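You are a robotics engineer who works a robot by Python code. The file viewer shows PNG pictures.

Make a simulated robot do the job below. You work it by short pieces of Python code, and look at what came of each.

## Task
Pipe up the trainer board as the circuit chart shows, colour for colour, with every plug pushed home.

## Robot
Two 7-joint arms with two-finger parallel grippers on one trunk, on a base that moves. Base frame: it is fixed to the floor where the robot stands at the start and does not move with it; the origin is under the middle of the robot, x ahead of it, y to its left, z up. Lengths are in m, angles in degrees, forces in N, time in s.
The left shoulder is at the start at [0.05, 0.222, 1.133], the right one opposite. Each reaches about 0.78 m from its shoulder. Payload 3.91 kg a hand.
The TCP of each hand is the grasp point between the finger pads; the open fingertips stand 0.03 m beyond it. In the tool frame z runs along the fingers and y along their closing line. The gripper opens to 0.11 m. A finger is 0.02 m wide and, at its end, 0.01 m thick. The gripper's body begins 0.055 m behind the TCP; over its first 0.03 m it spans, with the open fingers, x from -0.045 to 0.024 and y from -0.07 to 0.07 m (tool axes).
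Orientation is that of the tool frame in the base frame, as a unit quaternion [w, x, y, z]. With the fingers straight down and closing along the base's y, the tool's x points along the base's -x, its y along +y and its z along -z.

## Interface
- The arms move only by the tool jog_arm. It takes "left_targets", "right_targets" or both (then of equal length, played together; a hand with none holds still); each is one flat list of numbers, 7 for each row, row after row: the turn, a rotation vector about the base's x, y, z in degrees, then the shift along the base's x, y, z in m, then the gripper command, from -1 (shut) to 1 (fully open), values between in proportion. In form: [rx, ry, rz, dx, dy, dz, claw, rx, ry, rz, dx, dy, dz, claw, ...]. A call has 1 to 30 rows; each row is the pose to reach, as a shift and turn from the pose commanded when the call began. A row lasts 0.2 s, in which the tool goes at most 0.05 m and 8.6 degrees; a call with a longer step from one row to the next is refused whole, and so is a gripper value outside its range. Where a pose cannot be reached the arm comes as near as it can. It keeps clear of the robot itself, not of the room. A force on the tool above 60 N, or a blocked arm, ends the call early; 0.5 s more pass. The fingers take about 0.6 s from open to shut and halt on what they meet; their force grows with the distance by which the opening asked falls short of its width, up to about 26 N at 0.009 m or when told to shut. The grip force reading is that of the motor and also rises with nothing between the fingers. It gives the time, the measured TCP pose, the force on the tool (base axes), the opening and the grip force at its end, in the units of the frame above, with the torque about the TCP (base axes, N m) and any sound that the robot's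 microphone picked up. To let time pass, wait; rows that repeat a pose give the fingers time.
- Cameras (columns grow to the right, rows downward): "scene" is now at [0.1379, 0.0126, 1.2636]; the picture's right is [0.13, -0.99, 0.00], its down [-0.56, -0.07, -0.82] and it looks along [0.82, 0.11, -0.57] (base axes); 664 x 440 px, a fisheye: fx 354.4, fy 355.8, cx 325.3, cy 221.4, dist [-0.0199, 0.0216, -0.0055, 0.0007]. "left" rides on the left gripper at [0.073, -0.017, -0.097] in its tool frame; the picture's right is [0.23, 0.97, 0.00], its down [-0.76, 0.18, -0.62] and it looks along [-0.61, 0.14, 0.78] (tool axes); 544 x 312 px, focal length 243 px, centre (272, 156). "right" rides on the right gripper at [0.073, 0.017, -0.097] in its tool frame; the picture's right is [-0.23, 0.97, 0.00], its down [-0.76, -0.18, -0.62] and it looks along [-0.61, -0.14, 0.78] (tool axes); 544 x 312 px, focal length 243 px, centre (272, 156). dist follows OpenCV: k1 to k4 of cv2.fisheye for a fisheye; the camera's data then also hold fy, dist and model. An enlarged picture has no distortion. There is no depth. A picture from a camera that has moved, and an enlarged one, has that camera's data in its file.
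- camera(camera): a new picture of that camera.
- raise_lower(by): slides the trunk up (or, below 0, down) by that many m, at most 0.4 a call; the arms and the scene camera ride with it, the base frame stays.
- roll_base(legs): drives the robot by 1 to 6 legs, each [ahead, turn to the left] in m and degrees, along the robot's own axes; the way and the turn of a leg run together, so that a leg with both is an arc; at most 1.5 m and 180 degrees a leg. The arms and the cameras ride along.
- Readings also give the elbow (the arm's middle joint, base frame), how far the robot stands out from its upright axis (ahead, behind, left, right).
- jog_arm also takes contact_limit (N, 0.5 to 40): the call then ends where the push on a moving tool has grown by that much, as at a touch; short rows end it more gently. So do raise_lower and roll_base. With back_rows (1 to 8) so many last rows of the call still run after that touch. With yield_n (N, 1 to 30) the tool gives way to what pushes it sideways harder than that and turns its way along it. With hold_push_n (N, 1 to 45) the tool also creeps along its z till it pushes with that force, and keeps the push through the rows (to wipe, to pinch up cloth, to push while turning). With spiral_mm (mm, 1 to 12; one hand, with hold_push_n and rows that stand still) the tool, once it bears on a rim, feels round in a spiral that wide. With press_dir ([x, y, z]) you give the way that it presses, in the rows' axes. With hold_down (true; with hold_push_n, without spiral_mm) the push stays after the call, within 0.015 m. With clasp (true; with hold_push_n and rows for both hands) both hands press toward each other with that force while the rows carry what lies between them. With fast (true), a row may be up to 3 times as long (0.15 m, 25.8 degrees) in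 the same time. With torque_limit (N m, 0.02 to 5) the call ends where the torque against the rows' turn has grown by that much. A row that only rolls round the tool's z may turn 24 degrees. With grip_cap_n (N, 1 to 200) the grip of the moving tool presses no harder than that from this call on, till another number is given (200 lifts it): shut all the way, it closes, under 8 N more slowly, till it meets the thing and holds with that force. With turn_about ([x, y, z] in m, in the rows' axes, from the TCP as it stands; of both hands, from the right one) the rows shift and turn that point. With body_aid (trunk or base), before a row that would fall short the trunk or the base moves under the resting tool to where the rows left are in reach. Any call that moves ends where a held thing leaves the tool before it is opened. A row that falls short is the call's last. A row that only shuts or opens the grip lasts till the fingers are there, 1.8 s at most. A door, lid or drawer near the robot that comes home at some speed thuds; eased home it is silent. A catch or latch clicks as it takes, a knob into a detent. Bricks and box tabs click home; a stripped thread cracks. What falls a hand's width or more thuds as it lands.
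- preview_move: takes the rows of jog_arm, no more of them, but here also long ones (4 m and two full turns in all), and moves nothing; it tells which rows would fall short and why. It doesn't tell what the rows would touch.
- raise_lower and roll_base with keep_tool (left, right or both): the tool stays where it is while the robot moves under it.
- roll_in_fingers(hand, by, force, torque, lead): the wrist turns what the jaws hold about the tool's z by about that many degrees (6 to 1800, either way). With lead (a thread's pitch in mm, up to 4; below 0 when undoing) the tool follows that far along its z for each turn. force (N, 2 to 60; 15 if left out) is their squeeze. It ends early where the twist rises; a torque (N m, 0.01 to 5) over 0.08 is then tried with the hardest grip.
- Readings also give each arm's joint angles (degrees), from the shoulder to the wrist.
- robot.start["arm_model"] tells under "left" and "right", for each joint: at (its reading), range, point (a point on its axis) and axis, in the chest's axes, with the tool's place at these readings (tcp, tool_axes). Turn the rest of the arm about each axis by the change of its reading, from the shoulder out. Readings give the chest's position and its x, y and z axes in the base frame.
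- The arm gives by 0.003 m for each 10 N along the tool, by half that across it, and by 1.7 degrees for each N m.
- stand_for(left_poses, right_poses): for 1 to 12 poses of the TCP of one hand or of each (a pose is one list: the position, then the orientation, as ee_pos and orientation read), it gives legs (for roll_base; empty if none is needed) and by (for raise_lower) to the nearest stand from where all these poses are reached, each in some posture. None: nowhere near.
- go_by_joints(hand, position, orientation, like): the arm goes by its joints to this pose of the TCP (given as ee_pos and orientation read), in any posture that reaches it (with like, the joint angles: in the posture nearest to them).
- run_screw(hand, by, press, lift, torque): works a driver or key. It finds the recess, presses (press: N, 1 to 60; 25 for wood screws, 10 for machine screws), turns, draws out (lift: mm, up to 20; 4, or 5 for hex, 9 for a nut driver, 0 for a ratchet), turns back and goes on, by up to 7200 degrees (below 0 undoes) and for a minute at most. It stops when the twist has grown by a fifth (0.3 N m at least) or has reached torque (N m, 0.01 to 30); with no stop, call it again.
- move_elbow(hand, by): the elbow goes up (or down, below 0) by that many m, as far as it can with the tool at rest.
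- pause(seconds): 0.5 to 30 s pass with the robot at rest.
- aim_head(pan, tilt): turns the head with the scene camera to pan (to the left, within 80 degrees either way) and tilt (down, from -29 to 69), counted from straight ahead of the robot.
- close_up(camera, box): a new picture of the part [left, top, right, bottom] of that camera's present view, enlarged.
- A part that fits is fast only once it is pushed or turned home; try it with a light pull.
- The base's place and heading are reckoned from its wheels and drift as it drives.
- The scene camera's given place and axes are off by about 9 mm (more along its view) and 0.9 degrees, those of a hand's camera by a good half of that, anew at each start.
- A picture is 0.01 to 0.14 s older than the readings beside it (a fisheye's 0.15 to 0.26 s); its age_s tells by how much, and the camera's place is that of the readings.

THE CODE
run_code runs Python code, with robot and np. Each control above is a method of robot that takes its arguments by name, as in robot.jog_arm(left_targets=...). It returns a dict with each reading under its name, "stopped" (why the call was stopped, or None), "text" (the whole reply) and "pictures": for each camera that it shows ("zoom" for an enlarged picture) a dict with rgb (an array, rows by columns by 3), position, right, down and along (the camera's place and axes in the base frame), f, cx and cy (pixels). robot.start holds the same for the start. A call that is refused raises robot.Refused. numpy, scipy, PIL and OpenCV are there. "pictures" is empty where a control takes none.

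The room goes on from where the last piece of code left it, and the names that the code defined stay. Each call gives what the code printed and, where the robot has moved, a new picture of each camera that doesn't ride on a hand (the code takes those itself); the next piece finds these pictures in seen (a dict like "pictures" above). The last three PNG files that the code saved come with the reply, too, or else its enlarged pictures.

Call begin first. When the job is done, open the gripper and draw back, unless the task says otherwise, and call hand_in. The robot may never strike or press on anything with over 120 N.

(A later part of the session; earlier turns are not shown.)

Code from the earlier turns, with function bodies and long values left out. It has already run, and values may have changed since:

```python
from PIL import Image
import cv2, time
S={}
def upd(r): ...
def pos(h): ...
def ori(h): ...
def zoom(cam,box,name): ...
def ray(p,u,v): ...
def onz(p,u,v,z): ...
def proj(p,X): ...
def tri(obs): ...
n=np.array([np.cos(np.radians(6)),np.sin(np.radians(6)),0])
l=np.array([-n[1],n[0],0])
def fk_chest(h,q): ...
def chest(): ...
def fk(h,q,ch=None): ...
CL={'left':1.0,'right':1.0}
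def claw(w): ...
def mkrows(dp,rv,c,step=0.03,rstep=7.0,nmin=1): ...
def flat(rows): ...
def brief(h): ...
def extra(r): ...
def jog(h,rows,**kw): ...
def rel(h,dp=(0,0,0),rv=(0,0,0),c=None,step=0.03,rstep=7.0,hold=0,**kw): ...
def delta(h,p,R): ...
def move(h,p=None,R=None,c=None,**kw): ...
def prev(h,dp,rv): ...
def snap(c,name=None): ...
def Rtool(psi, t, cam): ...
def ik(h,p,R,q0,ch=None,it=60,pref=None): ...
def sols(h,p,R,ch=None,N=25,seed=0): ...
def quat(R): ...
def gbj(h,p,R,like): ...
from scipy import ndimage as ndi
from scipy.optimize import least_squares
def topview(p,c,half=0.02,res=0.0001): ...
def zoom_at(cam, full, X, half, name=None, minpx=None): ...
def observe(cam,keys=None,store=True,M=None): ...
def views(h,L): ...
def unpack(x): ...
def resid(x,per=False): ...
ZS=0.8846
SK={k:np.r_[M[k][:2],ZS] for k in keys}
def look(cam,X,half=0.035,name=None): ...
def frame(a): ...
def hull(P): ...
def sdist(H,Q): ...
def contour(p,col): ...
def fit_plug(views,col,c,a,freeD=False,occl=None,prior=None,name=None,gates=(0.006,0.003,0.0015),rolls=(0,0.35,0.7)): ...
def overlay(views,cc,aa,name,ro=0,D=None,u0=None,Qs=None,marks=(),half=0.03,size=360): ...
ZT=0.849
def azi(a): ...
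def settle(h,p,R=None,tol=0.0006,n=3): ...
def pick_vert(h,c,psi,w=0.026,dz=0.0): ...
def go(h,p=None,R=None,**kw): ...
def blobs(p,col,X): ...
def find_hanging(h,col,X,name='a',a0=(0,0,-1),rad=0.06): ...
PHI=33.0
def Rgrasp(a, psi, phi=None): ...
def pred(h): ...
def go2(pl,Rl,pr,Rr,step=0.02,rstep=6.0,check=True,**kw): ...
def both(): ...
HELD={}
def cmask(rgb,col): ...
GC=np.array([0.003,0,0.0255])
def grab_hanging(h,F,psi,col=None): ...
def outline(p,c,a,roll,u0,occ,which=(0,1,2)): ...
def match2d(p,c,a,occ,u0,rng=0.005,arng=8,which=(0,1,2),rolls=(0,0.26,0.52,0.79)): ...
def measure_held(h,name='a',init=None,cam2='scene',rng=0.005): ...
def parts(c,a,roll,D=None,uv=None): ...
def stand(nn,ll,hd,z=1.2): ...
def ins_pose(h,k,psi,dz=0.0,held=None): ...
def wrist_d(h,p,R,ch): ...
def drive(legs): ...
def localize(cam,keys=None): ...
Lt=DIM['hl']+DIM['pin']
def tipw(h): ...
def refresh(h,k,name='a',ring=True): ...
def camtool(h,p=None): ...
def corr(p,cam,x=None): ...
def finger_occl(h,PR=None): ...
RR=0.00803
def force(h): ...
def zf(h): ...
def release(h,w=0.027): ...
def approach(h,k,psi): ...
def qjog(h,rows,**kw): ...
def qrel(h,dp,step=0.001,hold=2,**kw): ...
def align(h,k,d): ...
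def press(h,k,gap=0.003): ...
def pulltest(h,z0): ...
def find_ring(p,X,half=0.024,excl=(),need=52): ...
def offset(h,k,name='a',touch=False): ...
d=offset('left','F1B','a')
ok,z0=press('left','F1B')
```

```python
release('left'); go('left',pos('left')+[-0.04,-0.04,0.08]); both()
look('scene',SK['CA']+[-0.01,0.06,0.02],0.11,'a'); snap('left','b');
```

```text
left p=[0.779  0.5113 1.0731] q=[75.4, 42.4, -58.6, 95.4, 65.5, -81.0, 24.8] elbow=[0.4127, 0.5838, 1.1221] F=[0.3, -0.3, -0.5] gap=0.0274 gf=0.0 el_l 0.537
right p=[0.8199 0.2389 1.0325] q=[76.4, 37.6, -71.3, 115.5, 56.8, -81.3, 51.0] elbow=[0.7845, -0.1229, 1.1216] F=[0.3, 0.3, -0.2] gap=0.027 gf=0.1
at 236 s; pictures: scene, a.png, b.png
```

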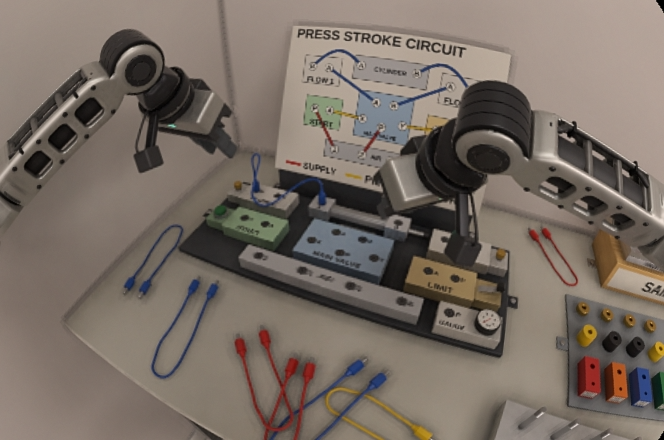

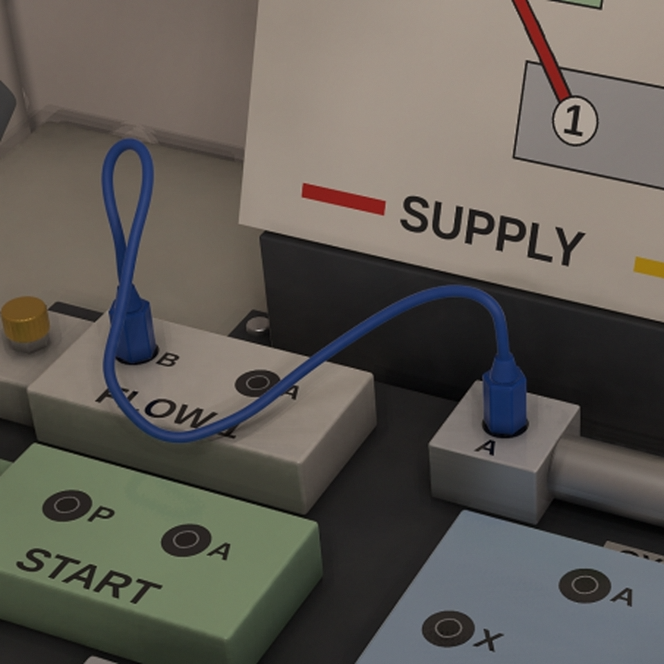

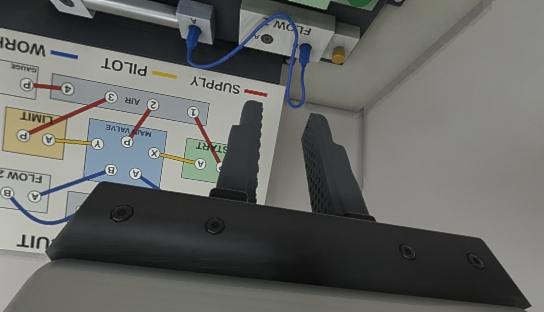

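```python
X=SK['F1A']+[0,0,0.04]
va=look('left',X,0.09,'a'); vb=look('scene',X,0.1,'b')
def skel(p,col):
    m=cmask(p['rgb'],col); dt=cv2.distanceTransform(m,cv2.DIST_L2,5); mx=ndi.maximum_filter(dt,3); yy,xx=np.nonzero((dt>=mx-0.3)&(dt>1.2)); return np.stack([xx,yy],1).astype(float)
def nl(X): return np.array([X@n,X@l,X[2]])
def epi(pa,uv,pb,col,Q=None):
    # points on hose in pb that agree with pixel uv of pa
    Q=skel(pb,col) if Q is None else Q; o,d=ray(pa,*uv); ts=np.arange(0.03,1.0,0.0005); P=o+ts[:,None]*d; ok=((P-pb['position'])@pb['along']>0.03)&(P[:,2]>0.84)&(P[:,2]<1.4); P=P[ok]
    from scipy.spatial import cKDTree
    dd=cKDTree(Q).query(proj(pb,P))[0]; i=[j for j in range(1,len(dd)-1) if dd[j]<2.0 and dd[j]==dd[max(0,j-12):j+12].min()]
    return P[i]
print(nl(SK['F1A']),nl(SK['F1B']),nl(SK['CA']))
```

```text
[0.96   0.4134 0.8846] [0.9602 0.4647 0.8846] [0.9733 0.3227 0.8846]
at 236 s; pictures: a.png, b.png
```

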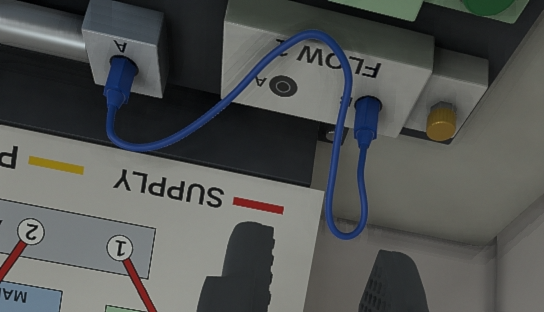

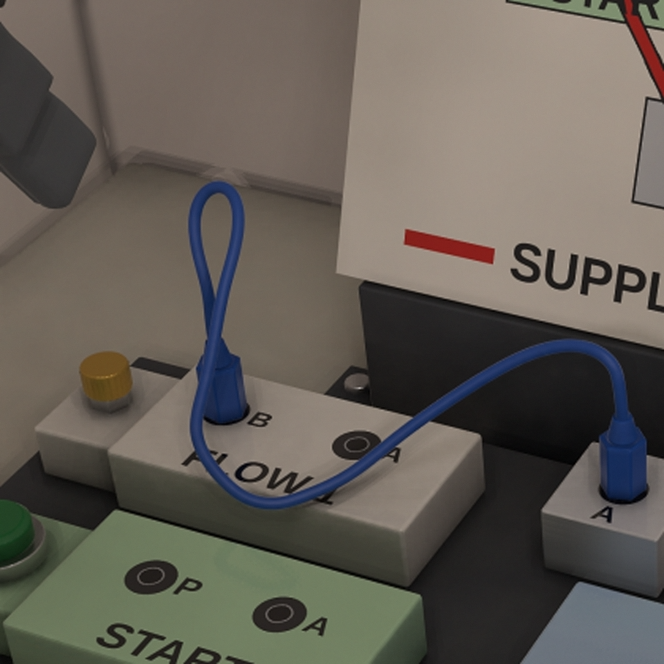

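```python
Q=skel(va,'blue')
for uv in [(217,187),(236,230),(220,320),(199,400),(205,462),(240,497),(280,502),(350,475),(420,422),(500,372),(575,345)]:
    print(uv,[nl(x).round(3).tolist() for x in epi(vb,uv,va,'blue',Q) if 0.85<x@n<1.03])
```

```text
(217, 187) [[0.976, 0.464, 0.961]]
(236, 230) [[0.961, 0.448, 0.957], [1.001, 0.478, 0.928]]
(220, 320) [[0.859, 0.383, 1.002], [0.941, 0.445, 0.936], [0.967, 0.464, 0.916]]
(199, 400) [[0.867, 0.4, 0.967], [0.923, 0.444, 0.919], [0.942, 0.459, 0.902]]
(205, 462) [[0.881, 0.413, 0.933], [0.913, 0.438, 0.903]]
(240, 497) [[0.911, 0.426, 0.894]]
(280, 502) [[0.919, 0.417, 0.89], [0.951, 0.44, 0.86]]
(350, 475) [[0.937, 0.402, 0.892]]
(420, 422) [[0.895, 0.349, 0.956], [0.955, 0.386, 0.905]]
(500, 372) [[0.925, 0.339, 0.955], [0.971, 0.364, 0.919]]
(575, 345) [[0.975, 0.34, 0.933]]
at 236 s; pictures: none, as the robot has not moved
```

```python
go('right',pos('right')+[-0.02,-0.03,0.05])
upd(robot.raise_lower(by=0.05))
drive([[-0.165,0],[0,-20.5]]); both()
upd(robot.aim_head(pan=25,tilt=48)); robot.pause(seconds=0.5)
localize('scene',['A1','A2','A3','A4','GP','SP','MX','LP','F2B']);
def tableview(X,half=0.15,name='a',res=0.0005):
    X=np.r_[X[:2],ZT+0.0065]; v=look('scene',X,half*1.15); im,tw=topview(v,X,half,res); Image.fromarray(im).save(name+'.png'); return tw
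tw=tableview([0.63,0.52])
```

```text
base None [] n 0.208 l -0.006 hd -0.4 z 1.2202
left p=[0.7549 0.2549 1.1222] q=[76.3, 42.5, -59.4, 95.1, 66.2, -80.7, 24.8] elbow=[0.4417, 0.4512, 1.1749] F=[-0.8, 1.0, 1.1] gap=0.0274 gf=0.0 el_l 0.403
right p=[ 0.6661 -0.0353  1.1324] q=[81.6, 41.3, -66.4, 122.1, 65.1, -87.7, 52.8] elbow=[0.5285, -0.3568, 1.194] F=[0.0, 0.5, 0.5] gap=0.027 gf=0.1
localize scene 9 shift [-0.0041  0.0046] rot 0.40 max res 0.69
at 243 s; pictures: scene, a.png
```

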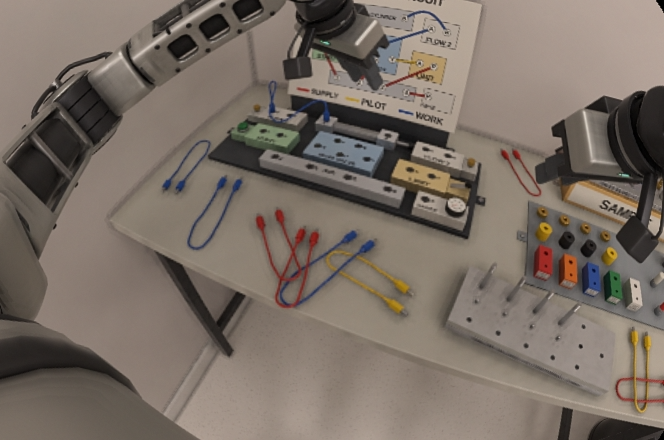

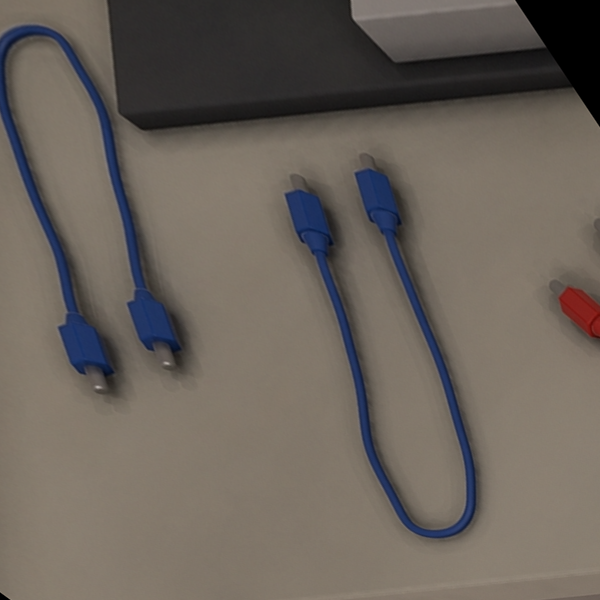

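```python
def table_plug(col,c,tip,cams=('scene',),name='a'):
    c=np.array(c); a=np.array(tip)-c; a[2]=0; vs=[look(k,c,0.03) for k in cams]
    F=fit_plug(vs,col,c,a,name=name,prior=lambda cc,aa:np.r_[(cc[2]-ZT-0.0066)*1000*3,aa[2]*100],gates=(0.004,0.002))
    print('table plug',F['c'],'azi %.0f'%azi(F['a']),F['score']); return F
F=table_plug('blue',tw(155,320),tw(168,366))
psi=azi(-F['a']); R=Rtool(psi,0,'lo'); print(psi)
go('left',np.r_[F['c'][:2]-[0.0,0.05],1.05],Rtool(psi,10,'lo')); both()
go('left',np.r_[F['c'][:2],0.96],R); both()
F=table_plug('blue',F['c'],F['c']+F['a'],('left',),'b')
```

```text
table plug [0.6168 0.5926 0.8556] azi -159 0.092
21.023294857602984
left p=[0.6169 0.5455 1.0503] q=[65.7, 73.6, -55.9, 85.7, 78.2, -91.2, 24.3] elbow=[0.3023, 0.5326, 1.1922] F=[0.3, 0.8, 0.1] gap=0.0274 gf=0.0 el_l 0.498
right p=[ 0.666  -0.0355  1.1324] q=[81.5, 41.3, -66.5, 122.2, 65.0, -87.6, 52.8] elbow=[0.5274, -0.3609, 1.1915] F=[0.0, 0.3, -0.1] gap=0.027 gf=0.0
left p=[0.6194 0.5907 0.9595] q=[61.4, 64.3, -58.8, 61.7, 77.2, -88.6, 9.7] elbow=[0.3417, 0.5135, 1.1624] F=[0.0, 0.6, -0.3] gap=0.0274 gf=0.0 el_l 0.475
right p=[ 0.666  -0.0354  1.1324] q=[81.5, 41.3, -66.5, 122.2, 65.0, -87.6, 52.8] elbow=[0.5274, -0.3609, 1.1915] F=[0.0, -0.1, 0.1] gap=0.027 gf=0.0
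table plug [0.6161 0.5929 0.8517] azi -161 0.064
at 247 s; pictures: scene, a.png, b.png
```

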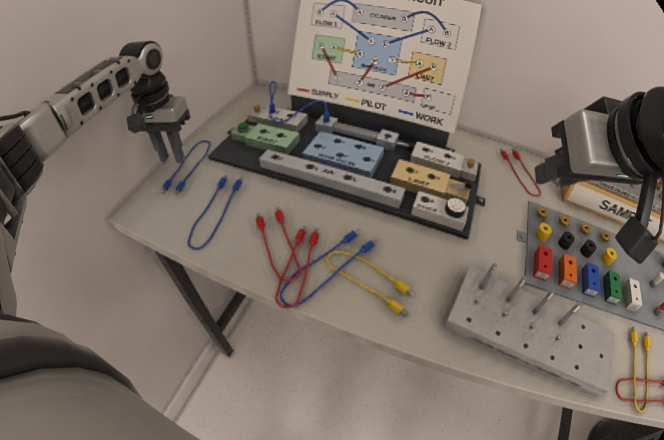

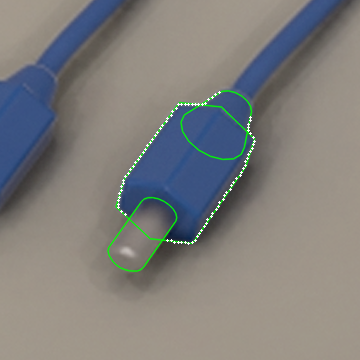

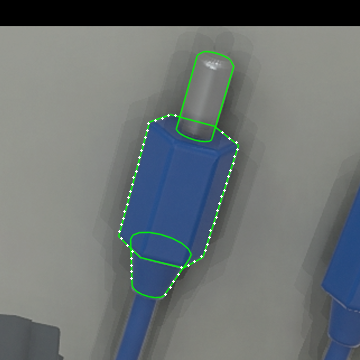

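```python
pick_vert('left',F['c'],azi(-F['a']))
rel('left',[0,0,0.05],step=0.015)
go('left',[0.62,0.56,1.12],Rtool(10,15,'lo'),step=0.015); print(brief('left'))
go('left',[0.61,0.50,1.26],Rtool(-10,30,'lo'),step=0.015); both()
go('right',[0.56,0.03,1.04],Rtool(55,33,'lo'),c=claw(0.06))
go('left',[0.62,0.22,1.29],Rtool(-50,28,'lo'),step=0.012); both()
upd(robot.aim_head(pan=12,tilt=32)); robot.pause(seconds=1.5); snap('right','a');
```

```text
left p=[0.6154 0.5926 0.8813] q=[55.2, 60.2, -62.2, 54.7, 78.0, -78.0, 5.6] elbow=[0.3519, 0.5045, 1.1374] F=[-0.6, -0.5, -0.8] gap=0.0135 gf=26.1
left p=[0.6188 0.56   1.118 ] q=[67.7, 74.5, -47.5, 84.0, 79.0, -94.9, 9.8] elbow=[0.2958, 0.5324, 1.2073] F=[0.3, 0.7, -0.9] gap=0.0135 gf=25.8
left p=[0.6108 0.4999 1.2604] q=[80.4, 72.5, -36.9, 90.8, 86.6, -104.0, -0.1] elbow=[0.3087, 0.5288, 1.2256] F=[-0.3, -0.9, -0.2] gap=0.0135 gf=26.4 el_l 0.494
right p=[ 0.666  -0.0353  1.1324] q=[80.4, 41.5, -66.8, 122.5, 63.8, -87.1, 52.9] elbow=[0.5298, -0.3601, 1.1992] F=[0.8, -0.8, -0.3] gap=0.027 gf=0.1
left p=[0.6206 0.2184 1.2901] q=[98.1, 44.6, -53.5, 100.4, 102.7, -102.3, 6.3] elbow=[0.4335, 0.4617, 1.2697] F=[0.2, -0.4, 0.2] gap=0.0135 gf=25.4 el_l 0.414
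right p=[0.5604 0.0304 1.0389] q=[69.6, 36.3, -76.9, 133.5, 55.3, -77.7, 45.1] elbow=[0.5287, -0.3378, 1.1443] F=[0.3, -0.5, -0.3] gap=0.06 gf=0.0
at 269 s; pictures: scene, a.png
```

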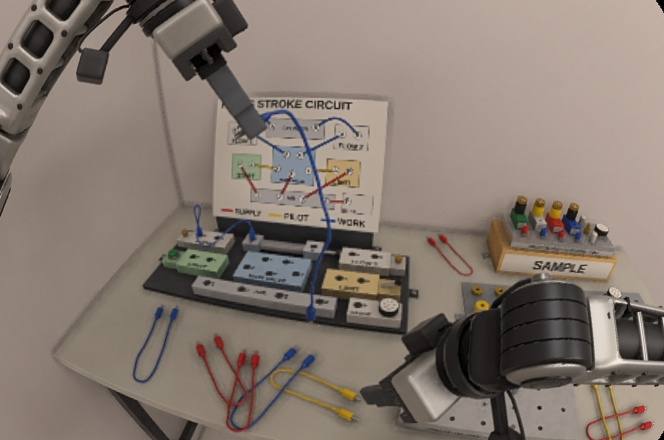

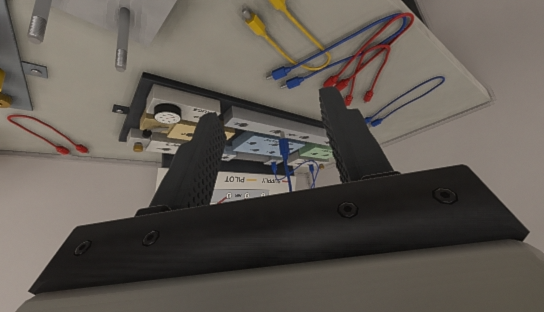

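```python
def hang_guess(h,uvh,uvs):
    X,e=tri([(corr(snap(h),h),*uvh),(corr(snap('scene'),'scene'),*uvs)]); print(X,e); return X
def standoff(h,X,psi,dist=0.085):
    R=Rtool(psi,PHI,'lo'); e=np.array([np.cos(np.radians(psi)),np.sin(np.radians(psi)),0])
    go(h,X-R.apply(GC)-dist*e+[0,0,0.01],R,c=claw(0.06))
X=hang_guess('right',(284,150),(311,313)); standoff('right',X,58)
F=find_hanging('right','blue',X,'a',rad=0.035)
```

```text
[0.6766 0.1777 0.9764] [0.0006, 0.0006]
plug [0.6761 0.1701 0.9725] [ 0.0228  0.0322 -0.9992] roll 42 0.149 [126, 135]
at 271 s; pictures: scene, a.png
```

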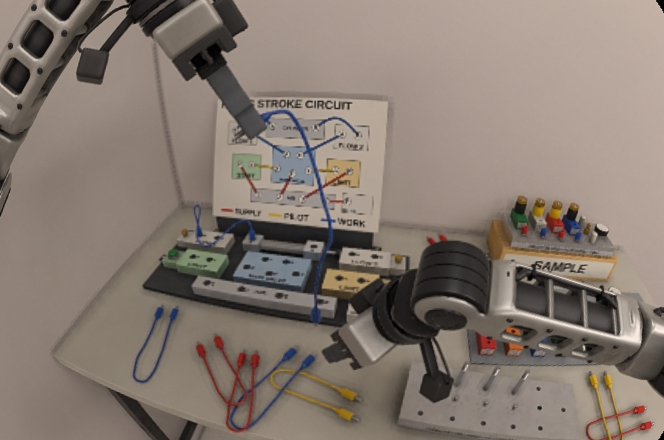

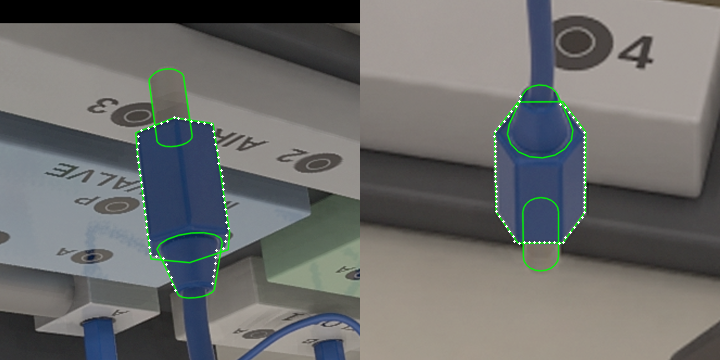

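```python
def steady(h,col,F):
    for i in range(6):
        robot.pause(seconds=0.85); F2=find_hanging(h,col,F['c'],'a',a0=F['a'],rad=0.03)
        if np.linalg.norm(F2['c']-F['c'])<0.0012: return F2
        F=F2
    return F2
GC=np.array([0.003,0,0.026]); A0=np.array([np.sin(np.radians(PHI)),0,np.cos(np.radians(PHI))])
def grab_hanging(h,F,psi,col):
    R=Rgrasp(F['a'],psi); p=F['c']-R.apply(GC); e=R.apply([-A0[2],0,A0[0]])
    go(h,p-0.035*e,R,c=claw(0.04),hold=1)
    P=(pos(h)+camtool(h)[0]+fk(h,S[h+'_joint angles'])[0])/3
    rel(h,p-P,delta(h,None,R)[1],step=0.008,hold=2)
    v=look(h,F['c'],0.03); P,Rc=camtool(h,v['raw']); c0=P+Rc.apply(GC); d=c0-v['position']; d/=np.linalg.norm(d)
    G=fit_plug([v],col,c0,F['a'],name='a',prior=lambda cc,aa:np.r_[np.full(8,(cc-c0)@d*1000*0.5),np.degrees(aa-F['a'])*0.3],gates=(0.005,0.002))
    dd=G['c']-c0; dd-=d*(dd@d); print('last check',Rc.inv().apply(dd)*1000,G['score'])
    if np.linalg.norm(dd)>0.006 or G['score']>0.35: raise RuntimeError('plug not where expected')
    if np.linalg.norm(dd)>0.0007: rel(h,dd,hold=1)
    for w in (0.024,0.016): rel(h,c=claw(w))
    rel(h,c=-1,hold=1); print(brief(h)); HELD[h]=(GC.copy(),A0.copy())
F=steady('right','blue',F); grab_hanging('right',F,58,'blue'); look('right',pred('right'),0.028,'b');
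```

```text
plug [0.6762 0.1703 0.9723] [ 0.0216  0.0322 -0.9992] roll 42 0.148 [127, 134]
last check [-0.6321 -1.7744 -0.6045] 0.276
right p=[0.6713 0.1598 0.996 ] q=[69.6, 12.4, -80.2, 92.5, 54.1, -63.9, 28.1] elbow=[0.5578, -0.2159, 1.1272] F=[-0.8, -0.2, 0.1] gap=0.0121 gf=26.0
at 277 s; pictures: scene, a.png, b.png
```

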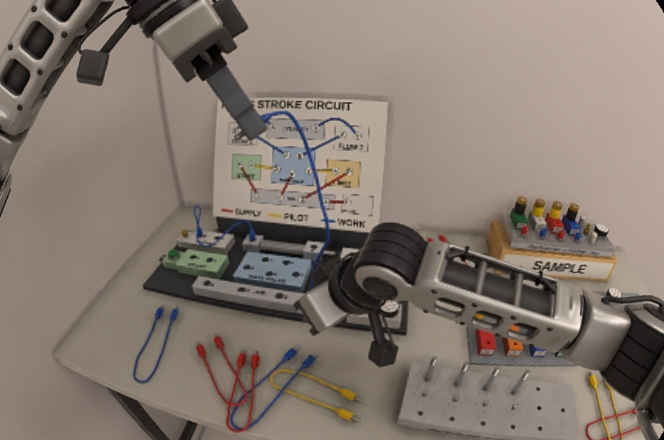

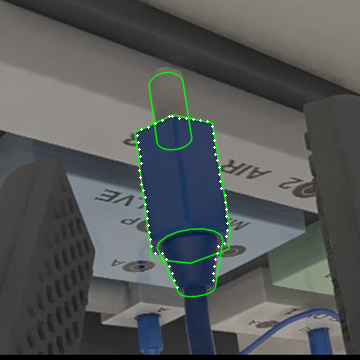

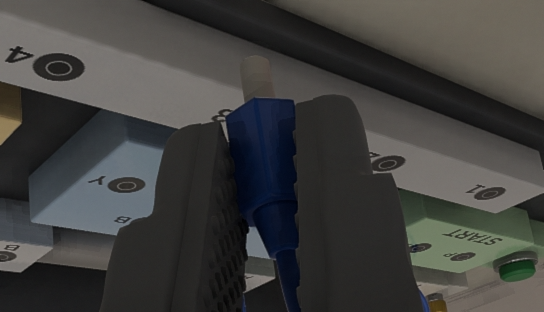

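```python
def exchange_LR():
    go2([0.63,0.30,1.2],Rtool(-55,40,'lo'),[0.65,0.11,1.08],Rtool(62,22,'lo'))
    go2([0.62,0.265,1.03],Rtool(-55,65,'lo'),[0.64,0.12,1.26],Rtool(65,15,'lo')); both()
exchange_LR(); snap('left','a');
```

```text
left p=[0.6199 0.2646 1.0305] q=[33.9, 75.5, -50.5, 114.4, 125.3, -28.4, -60.1] elbow=[0.2677, 0.5272, 1.1613] F=[-0.4, 0.3, -0.2] gap=0.0135 gf=25.7 el_l 0.496
right p=[0.6378 0.1208 1.2592] q=[105.2, 4.0, -67.6, 75.1, 95.3, -101.8, 15.7] elbow=[0.5632, -0.1732, 1.3144] F=[0.1, 0.3, -0.3] gap=0.0121 gf=25.8
at 282 s; pictures: scene, a.png
```

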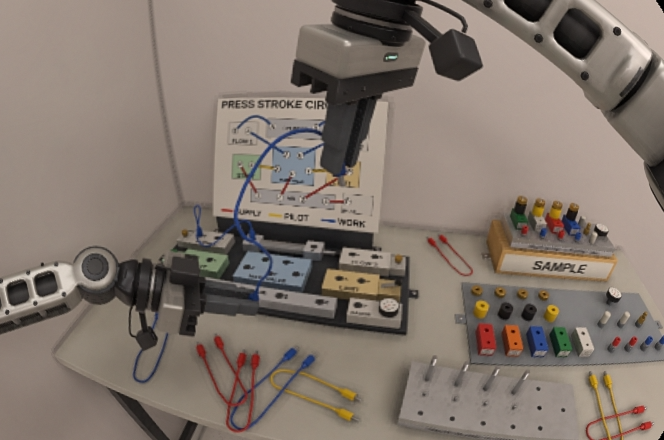

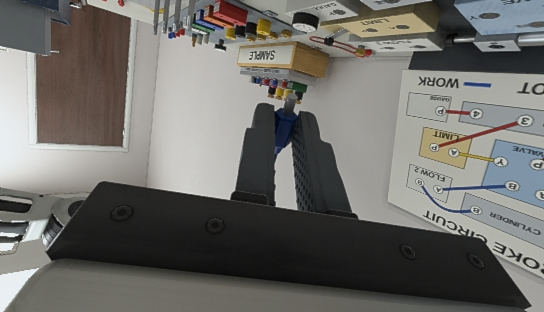

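```python
rel('left',c=claw(0.05),hold=2)
go('left',[0.58,0.31,1.02],Rtool(-52,50,'lo'))
go('left',[0.585,0.275,0.99],Rtool(-50,33,'lo'),c=claw(0.06)); robot.pause(seconds=1.5)
F=find_hanging('left','blue',[0.65,0.185,0.965],'a',rad=0.06)
```

```text
plug [0.6381 0.1763 0.9646] [-0.323  -0.1975 -0.9256] roll 26 0.173 [130, 114]
at 288 s; pictures: scene, a.png
```

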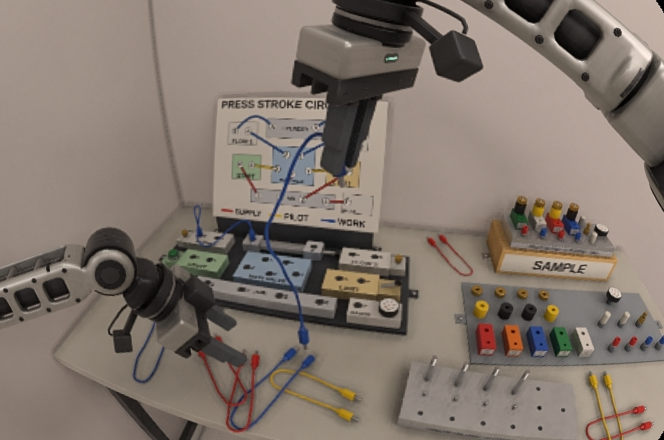

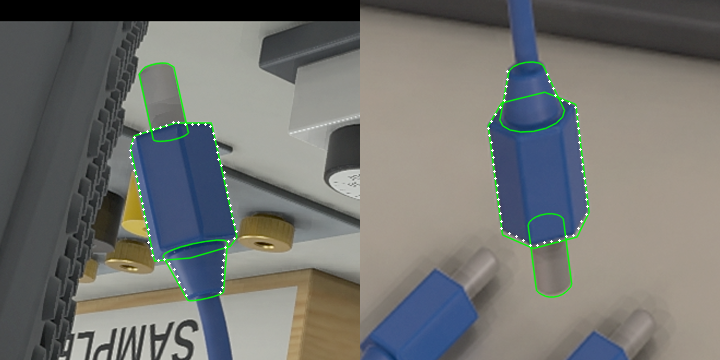

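```python
def measure_held(h,name='a',rng=0.004):
    c0,a0=HELD[h]; P,R=pos(h),ori(h); c,a=P+R.apply(c0),R.apply(a0)
    vs=[look(h,c+0.005*a,0.028),look('scene',c+0.012*a,0.024)]; P,R=camtool(h,vs[0]['raw']); c,a=P+R.apply(c0),R.apply(a0)
    oc=finger_occl(h,(P,R)); u0=R.apply([0,1,0])
    for it in range(2):
        m1=match2d(vs[0],c,a,oc(vs[0],c),u0,rng=0.003 if it==0 else 0.001,arng=4)
        m2=match2d(vs[1],c,a,oc(vs[1],c),u0,rng=rng if it==0 else 0.0015,arng=8 if it==0 else 4,which=(2,),rolls=(m1[3],))
        o1,d1=ray(vs[0],*m1[0]); o2,d2=ray(vs[1],*m2[0]); Mx=np.eye(3)-np.outer(d2,d2)
        t=(d1@Mx@(o2-o1))/(d1@Mx@d1); tip=o1+t*d1; miss=np.linalg.norm(Mx@(tip-o2))
        n1=np.cross(d1,ray(vs[0],*m1[1])[1]); n2=np.cross(d2,ray(vs[1],*m2[1])[1]); aa=np.cross(n1,n2); aa/=np.linalg.norm(aa); a=aa*np.sign(aa@a); c=tip-a*Lt
    overlay(vs,c,a,name,m1[3],None,u0,half=0.026,size=300)
    ct=R.inv().apply(c-P); at=R.inv().apply(a); HELD[h]=(ct,at)
    print(h,'c',ct,'phi %.1f side %.1f'%(np.degrees(np.arctan2(at[0],at[2])),np.degrees(at[1])),'tip',ct+at*Lt,'miss %.4f'%miss,'scores %.2f %.2f'%(m1[2],m2[2]))
F=steady('left','blue',F); grab_hanging('left',F,-50,'blue')
go2([0.65,0.25,1.15],Rtool(-55,30,'lo'),[0.64,0.06,1.25],Rtool(62,22,'lo'))
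go2([0.65,0.26,1.345],Rtool(-40,40,'lo'),[0.65,0.04,1.27],Rtool(62,30,'lo')); both()
measure_held('left','b'); measure_held('right','c')
```

```text
plug [0.6532 0.1761 0.9633] [-0.3145 -0.1653 -0.9348] roll 26 0.14 [134, 111]
plug [0.6535 0.1759 0.9633] [-0.3113 -0.1677 -0.9354] roll 27 0.153 [132, 111]
last check [-0.7451 -0.9086 -0.2783] 0.131
left p=[0.6518 0.1886 0.9868] q=[55.9, 45.3, -59.1, 97.7, 91.3, -72.8, -7.3] elbow=[0.3994, 0.4599, 1.1107] F=[0.3, -0.1, 0.4] gap=0.0127 gf=26.3
left p=[0.6505 0.2613 1.344 ] q=[98.5, 46.8, -46.1, 94.0, 96.8, -99.5, 6.8] elbow=[0.4183, 0.4689, 1.2712] F=[0.9, -1.0, -0.6] gap=0.0127 gf=26.0 el_l 0.423
right p=[0.6496 0.0405 1.2717] q=[99.5, 25.0, -60.6, 96.8, 93.4, -93.2, 18.2] elbow=[0.5579, -0.2834, 1.2788] F=[0.4, -0.1, -0.7] gap=0.0121 gf=26.3
left c [0.0027 0.0004 0.0264] phi 32.7 side 0.3 tip [0.0146 0.0006 0.0449] miss 0.0007 scores 0.60 0.58
right c [ 0.0006 -0.0003  0.0309] phi 32.3 side -0.8 tip [ 0.0123 -0.0006  0.0495] miss 0.0014 scores 0.50 0.62
at 302 s; pictures: scene, a.png, b.png, c.png
```

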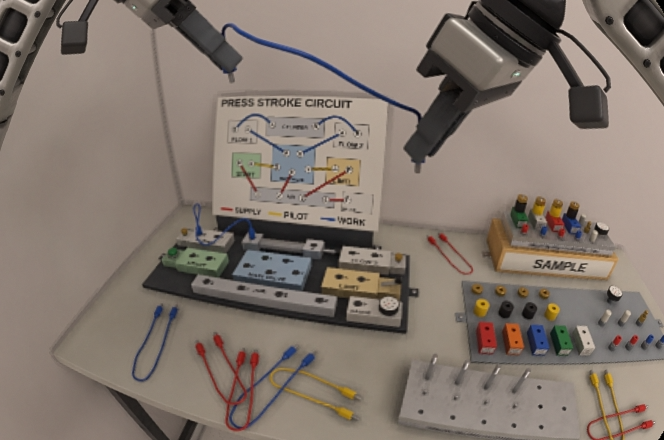

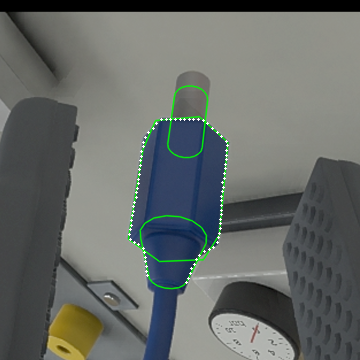

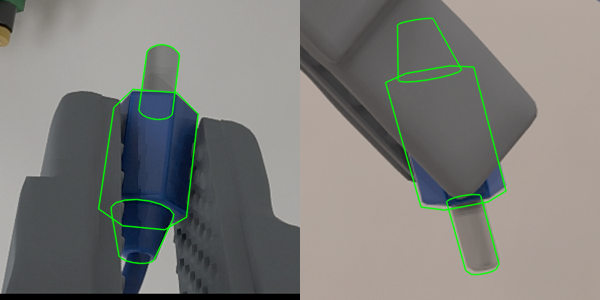

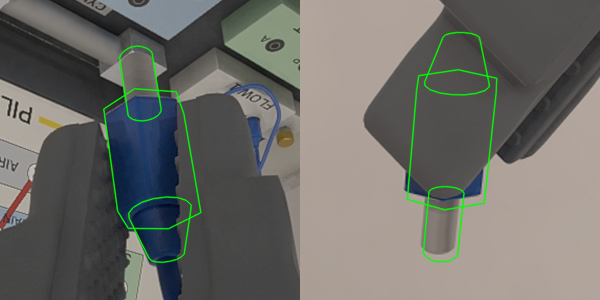

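```python
go2([0.66,0.255,1.13],Rtool(-10,12,'lo'),[0.68,0.01,1.13],Rtool(20,12,'lo'))
go2([0.67,0.20,1.12],Rtool(-10,15,'lo'),[0.69,0.02,1.12],Rtool(20,15,'lo'))
go2([0.68,0.20,1.10],Rtool(-20,33,'lo'),[0.68,0.02,1.10],Rtool(30,33,'lo')); both()
snap('scene','a')
drive([[0,12],[0.16,0]]); both()
upd(robot.aim_head(pan=8,tilt=42)); robot.pause(seconds=0.5)
localize('scene',['A1','A2','A3','A4','GP','SP','SA','MX','MP','LP','F2B']);
```

```text
left p=[0.6812 0.1997 1.0988] q=[73.6, 45.6, -64.1, 114.1, 64.5, -81.4, 38.1] elbow=[0.4271, 0.4618, 1.1783] F=[0.6, 0.3, 0.0] gap=0.0127 gf=26.0 el_l 0.415
right p=[0.6805 0.0197 1.0972] q=[84.0, 31.8, -77.7, 113.0, 61.7, -81.4, 55.6] elbow=[0.5503, -0.3141, 1.2065] F=[-0.3, 0.2, -0.5] gap=0.012 gf=26.4
base None [] n 0.363 l 0.027 hd 12.2 z 1.229
left p=[0.7819 0.3481 1.0998] q=[73.7, 45.7, -64.1, 114.2, 64.7, -81.5, 38.2] elbow=[0.4798, 0.5496, 1.1758] F=[0.2, -0.4, 0.2] gap=0.0127 gf=25.9 el_l 0.496
right p=[0.8216 0.1729 1.0978] q=[84.0, 31.7, -77.7, 112.9, 61.8, -81.5, 55.6] elbow=[0.7685, -0.1819, 1.2057] F=[0.2, -0.8, 0.4] gap=0.012 gf=25.6
localize scene 11 shift [-0.0051  0.0096] rot 0.83 max res 0.89
at 312 s; pictures: scene, a.png
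```

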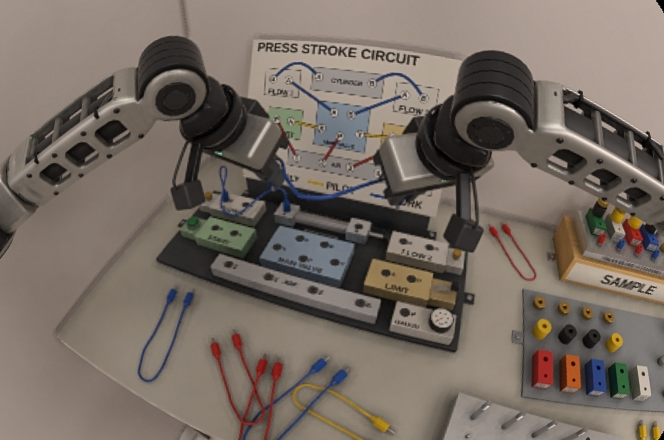

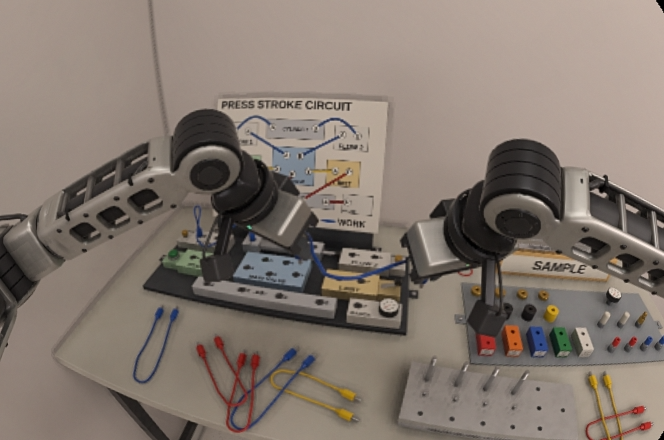

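```python
upd(robot.raise_lower(by=-0.05))
print(wrist_d('right',*ins_pose('right','MA',42,-0.012),chest()),wrist_d('left',*ins_pose('left','F1A',0,-0.012),chest()))
pl,Rl=ins_pose('left','F1A',0,0.11); pr,Rr=ins_pose('right','MA',42,0.11)
go2(pl,Rl,pr+[0,-0.02,0],Rr)
pl,Rl=ins_pose('left','F1A',0,0.04); go2(pl,Rl,pr+[0,-0.02,-0.05],Rr,step=0.012); both()
snap('right','b'); snap('left','c');
```

```text
0.5240209053606669 0.5192473007261585
left p=[0.9013 0.5083 0.9724] q=[71.0, 36.9, -63.9, 66.1, 66.8, -64.1, 7.1] elbow=[0.512, 0.5222, 1.1054] F=[-0.9, 0.8, 0.1] gap=0.0127 gf=25.8 el_l 0.466
right p=[0.8612 0.331  0.9939] q=[81.6, 1.4, -82.3, 71.1, 57.0, -71.4, 48.0] elbow=[0.7515, -0.0237, 1.1343] F=[0.2, 0.6, 0.0] gap=0.012 gf=26.2
at 318 s; pictures: scene, b.png, c.png
```

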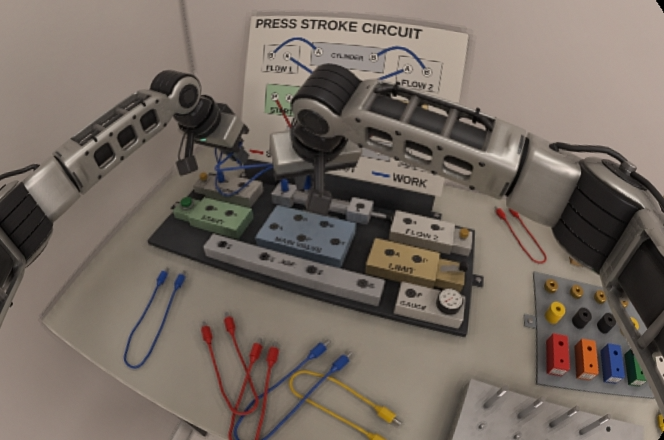

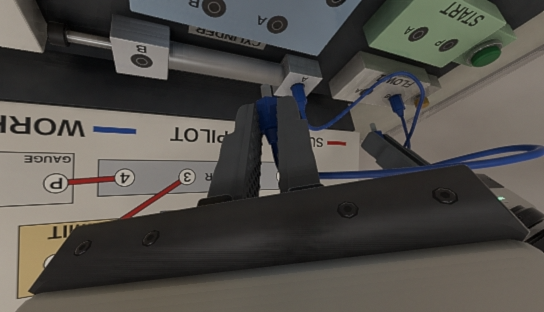

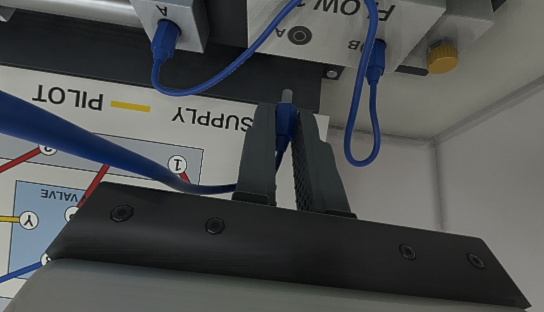

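```python
def align(h,k,d):
    rel(h,d+[0,0,0.008],step=0.005,hold=1); d=offset(h,k,'a')
    if np.linalg.norm(d[:2])>0.0018:
        rel(h,d+[0,0,0.008],step=0.005,hold=1); d=offset(h,k,'a')
    rel(h,d+[0,0,0.003],step=0.003,hold=1)
def insert(h,k,psi):
    d=approach(h,k,psi)
    if d is None: raise RuntimeError('no ring')
    align(h,k,d)
    for attempt in range(3):
        ok,z0=press(h,k)
        if ok: break
        if z0-zf(h)>0.002: raise RuntimeError('stuck part way')
        qrel(h,[0,0,max(0,(force(h)[2]-2.5)*0.0005)]); d=offset(h,k,'a',touch=True)
        qrel(h,[0,0,0.005]); qrel(h,[d[0],d[1],0.004],step=0.002); d=offset(h,k,'a'); rel(h,d+[0,0,0.003],step=0.003,hold=1)
    if not ok: raise RuntimeError('not in')
    held=pulltest(h,z0); print(k,'held',held); look(h,SK[k]+[0,0,0.008],0.022,'b'); return held
ok=insert('left','F1A',0)
```

```text
pin shift [0. 0. 0.] ang -0.0 score 0.50 ring [-0.8  0.4  0. ] r 0.00804 n 72 -> off [ -1.2   0.4 -13.8] axis [-0.002  0.    -1.   ]
pin shift [-0.  -0.1  0. ] ang -0.0 score 0.43 ring [-1.7 -0.8  0. ] r 0.00788 n 72 -> off [ 0.1  0.2 -9.2] axis [-0.002 -0.001 -1.   ]
1.5:[2, 1, 0] 1.7:[0, 1, 4] 4.3:[-1, 0, 5] 5.7:[-1, 0, 7] 5.5:[-1, 0, 10] 6.3:[-2, 1, 13] 10.1:[-1, 0, 8] SNAP 10.4:[-3, 0, 13] 10.4:[-4, 1, 16]
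pull 10.4:[-2, 0, 9] 10.3:[2, 0, 5] 10.4:[3, 1, 0] 10.2:[4, 0, -2] 10.6:[4, 0, -3] 10.3:[5, 0, -4]
F1A held True
at 339 s; pictures: scene, a.png, b.png
```

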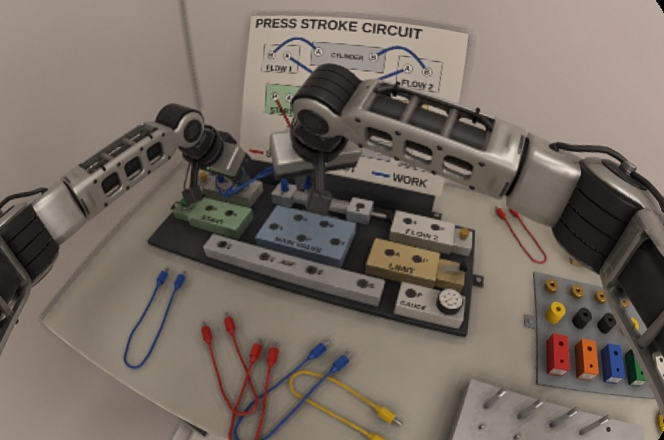

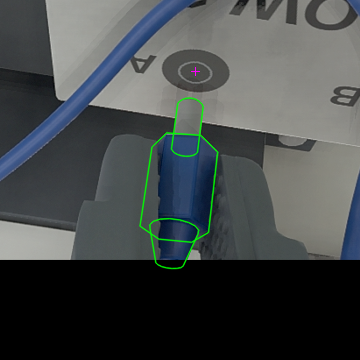

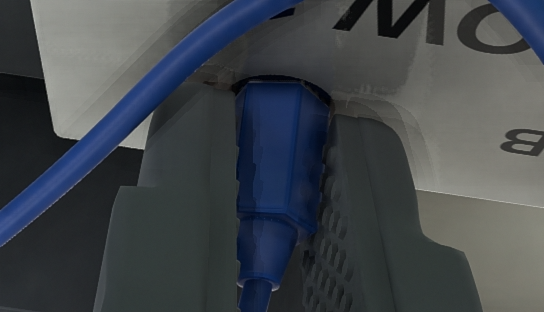

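```python
def release(h,w=0.026):
    rel(h,c=claw(w),hold=2); z=ori(h).apply([0,0,1]); e=np.r_[z[:2],0]; e/=np.linalg.norm(e)
    r=rel(h,-0.06*z,step=0.008,contact_limit=7)
    if r['stopped']: raise RuntimeError('snag')
    r=rel(h,-0.05*e+[0,0,0.04],step=0.012,contact_limit=7)
    if r['stopped']: raise RuntimeError('snag')
release('left'); go('left',pos('left')+[-0.04,-0.0,0.06]); both()
look('scene',SK['F1A']+[-0.02,-0.05,0.03],0.12,'a'); snap('left','b');
```

```text
left p=[0.7756 0.5116 1.0713] q=[72.5, 60.3, -56.9, 100.5, 74.4, -77.8, 18.0] elbow=[0.4096, 0.5786, 1.1356] F=[-0.2, -0.7, 0.5] gap=0.0258 gf=0.1 el_l 0.533
right p=[0.8604 0.3288 0.9948] q=[81.7, 1.4, -82.2, 71.1, 57.1, -71.5, 47.9] elbow=[0.7539, -0.025, 1.1369] F=[-0.7, -0.4, -0.8] gap=0.012 gf=25.8
at 348 s; pictures: scene, a.png, b.png
```

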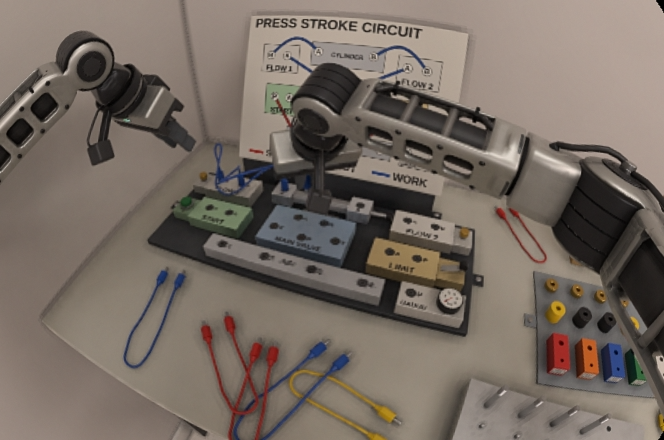

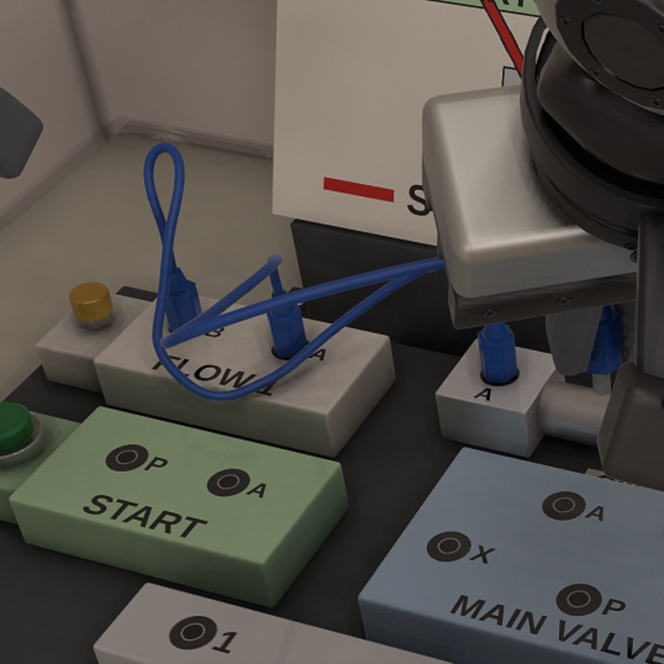

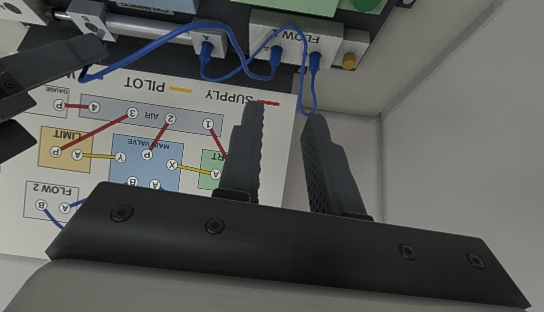

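```python
def over(h,X,psi):
    p,R=ins_pose(h,'MA',psi,0); return p-SK['MA']+np.array(X),R
p,R=over('right',SK['F1A']-0.265*l-0.01*n+[0,0,0.08],42)
go('right',p,R,step=0.012,contact_limit=4); snap('scene','a')
p,R=ins_pose('right','MA',42,0.06); go('right',p+0.02*n,R,step=0.012); go('right',p,R,step=0.012)
look('scene',SK['F1A']+[-0.02,-0.05,0.03],0.12,'b'); snap('left','c');
```

```text
at 356 s; pictures: scene, a.png, b.png, c.png
```

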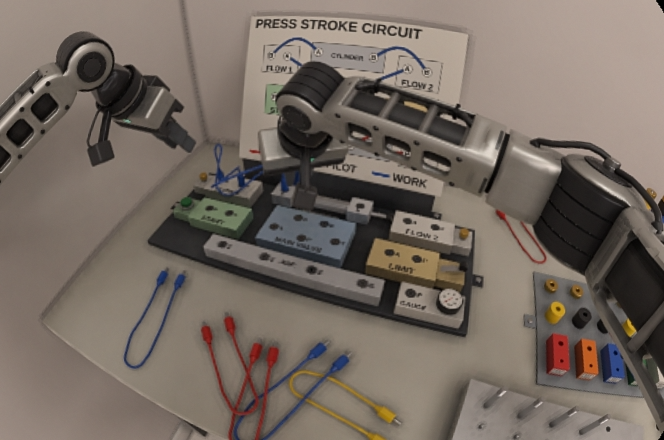

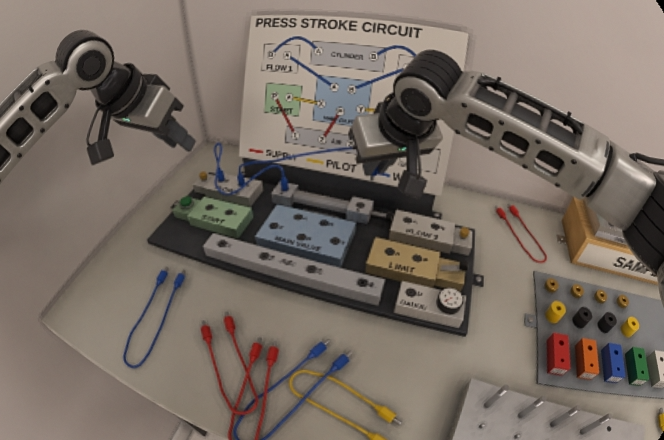

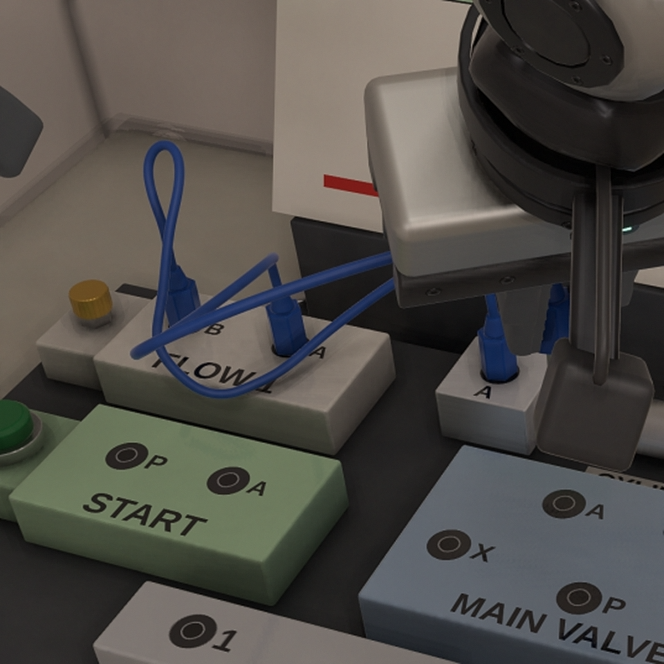

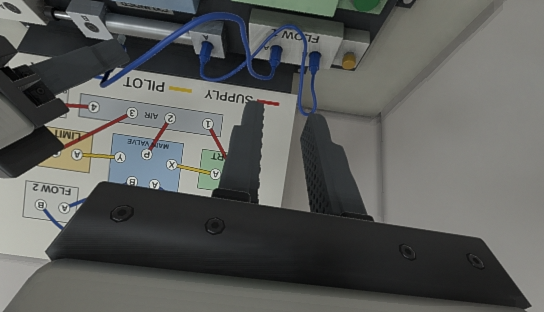

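```python
from scipy.spatial import cKDTree
def hose_map(camA,col,X,name='a',half=0.13):
    # top view sketch of hose points seen by both cameras
    va=look(camA,X,half); vb=look('scene',X,half); Qa=skel(va,col); Qb=skel(vb,col); T=cKDTree(Qa); out=[]
    for uv in Qb[::4]:
        o,d=ray(vb,*uv); ts=np.arange(0.3,0.9,0.0007); P=o+ts[:,None]*d; P=P[(P[:,2]>0.885)&(P[:,2]<1.06)&(P@n<1.03)]
        if len(P)<3: continue
        dd=T.query(proj(va,P))[0]; out+=[P[j] for j in range(1,len(dd)-1) if dd[j]<1.2 and dd[j]==dd[max(0,j-10):j+10].min()]
    return np.array(out),va,vb
va=look('left',SK['F1A']+[-0.04,-0.05,0.06],0.09,'a'); vb=look('scene',SK['F1A']+[-0.04,-0.05,0.06],0.11,'b')
```

```text
at 356 s; pictures: a.png, b.png
```

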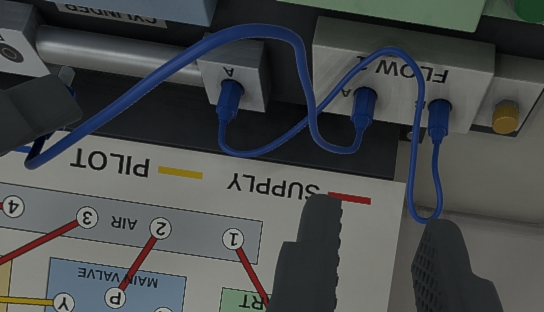

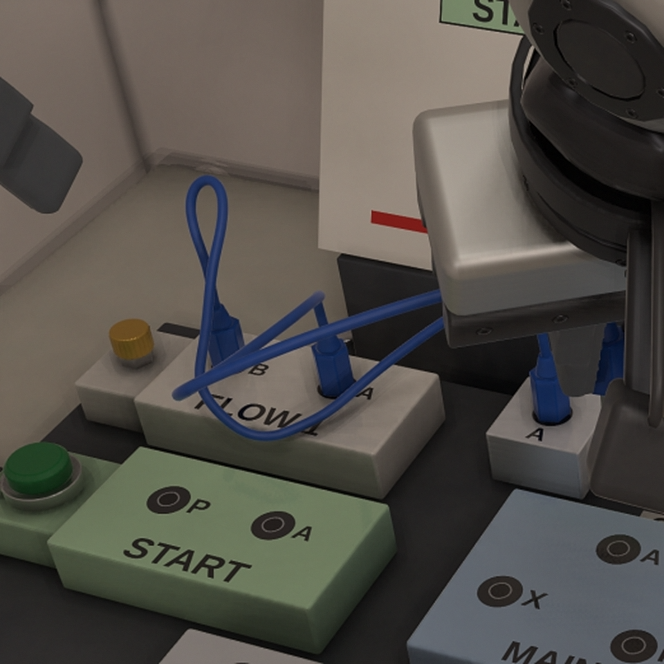

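```python
Q=skel(va,'blue')
for uv in [(318,297),(270,333),(215,367),(180,394),(230,372),(300,337),(380,310),(430,298)]:
    print(uv,[nl(x).round(3).tolist() for x in epi(vb,uv,va,'blue',Q) if 0.8<x@n<1.0])
print({k:nl(SK[k]).round(3).tolist() for k in ['SP','SA','MX','MA']})
```

```text
(318, 297) [[0.843, 0.326, 1.02], [0.883, 0.356, 0.988], [0.905, 0.373, 0.97], [0.946, 0.403, 0.938]]
(270, 333) [[0.837, 0.342, 1.008], [0.863, 0.362, 0.986], [0.898, 0.39, 0.957], [0.927, 0.414, 0.932], [0.973, 0.451, 0.893], [0.997, 0.471, 0.872]]
(215, 367) [[0.829, 0.358, 0.997], [0.865, 0.39, 0.965], [0.88, 0.403, 0.951], [0.93, 0.447, 0.906]]
(180, 394) [[0.828, 0.374, 0.984], [0.844, 0.388, 0.969], [0.872, 0.414, 0.943], [0.899, 0.439, 0.917]]
(230, 372) [[0.833, 0.357, 0.993], [0.87, 0.388, 0.96], [0.887, 0.403, 0.944], [0.939, 0.448, 0.897]]
(300, 337) [[0.83, 0.326, 1.015], [0.844, 0.337, 1.003], [0.872, 0.359, 0.979], [0.911, 0.389, 0.946], [0.943, 0.414, 0.919], [0.995, 0.454, 0.876]]
(380, 310) [[0.859, 0.317, 1.007], [0.904, 0.348, 0.971], [0.935, 0.369, 0.947], [0.97, 0.394, 0.919], [0.982, 0.402, 0.909], [0.993, 0.409, 0.9]]
(430, 298) [[0.862, 0.301, 1.013], [0.869, 0.305, 1.008], [0.931, 0.345, 0.959], [0.947, 0.355, 0.947]]
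{'SP': [0.876, 0.437, 0.885], 'SA': [0.876, 0.393, 0.885], 'MX': [0.872, 0.298, 0.885], 'MA': [0.906, 0.267, 0.885]}
at 356 s; pictures: none, as the robot has not moved
```

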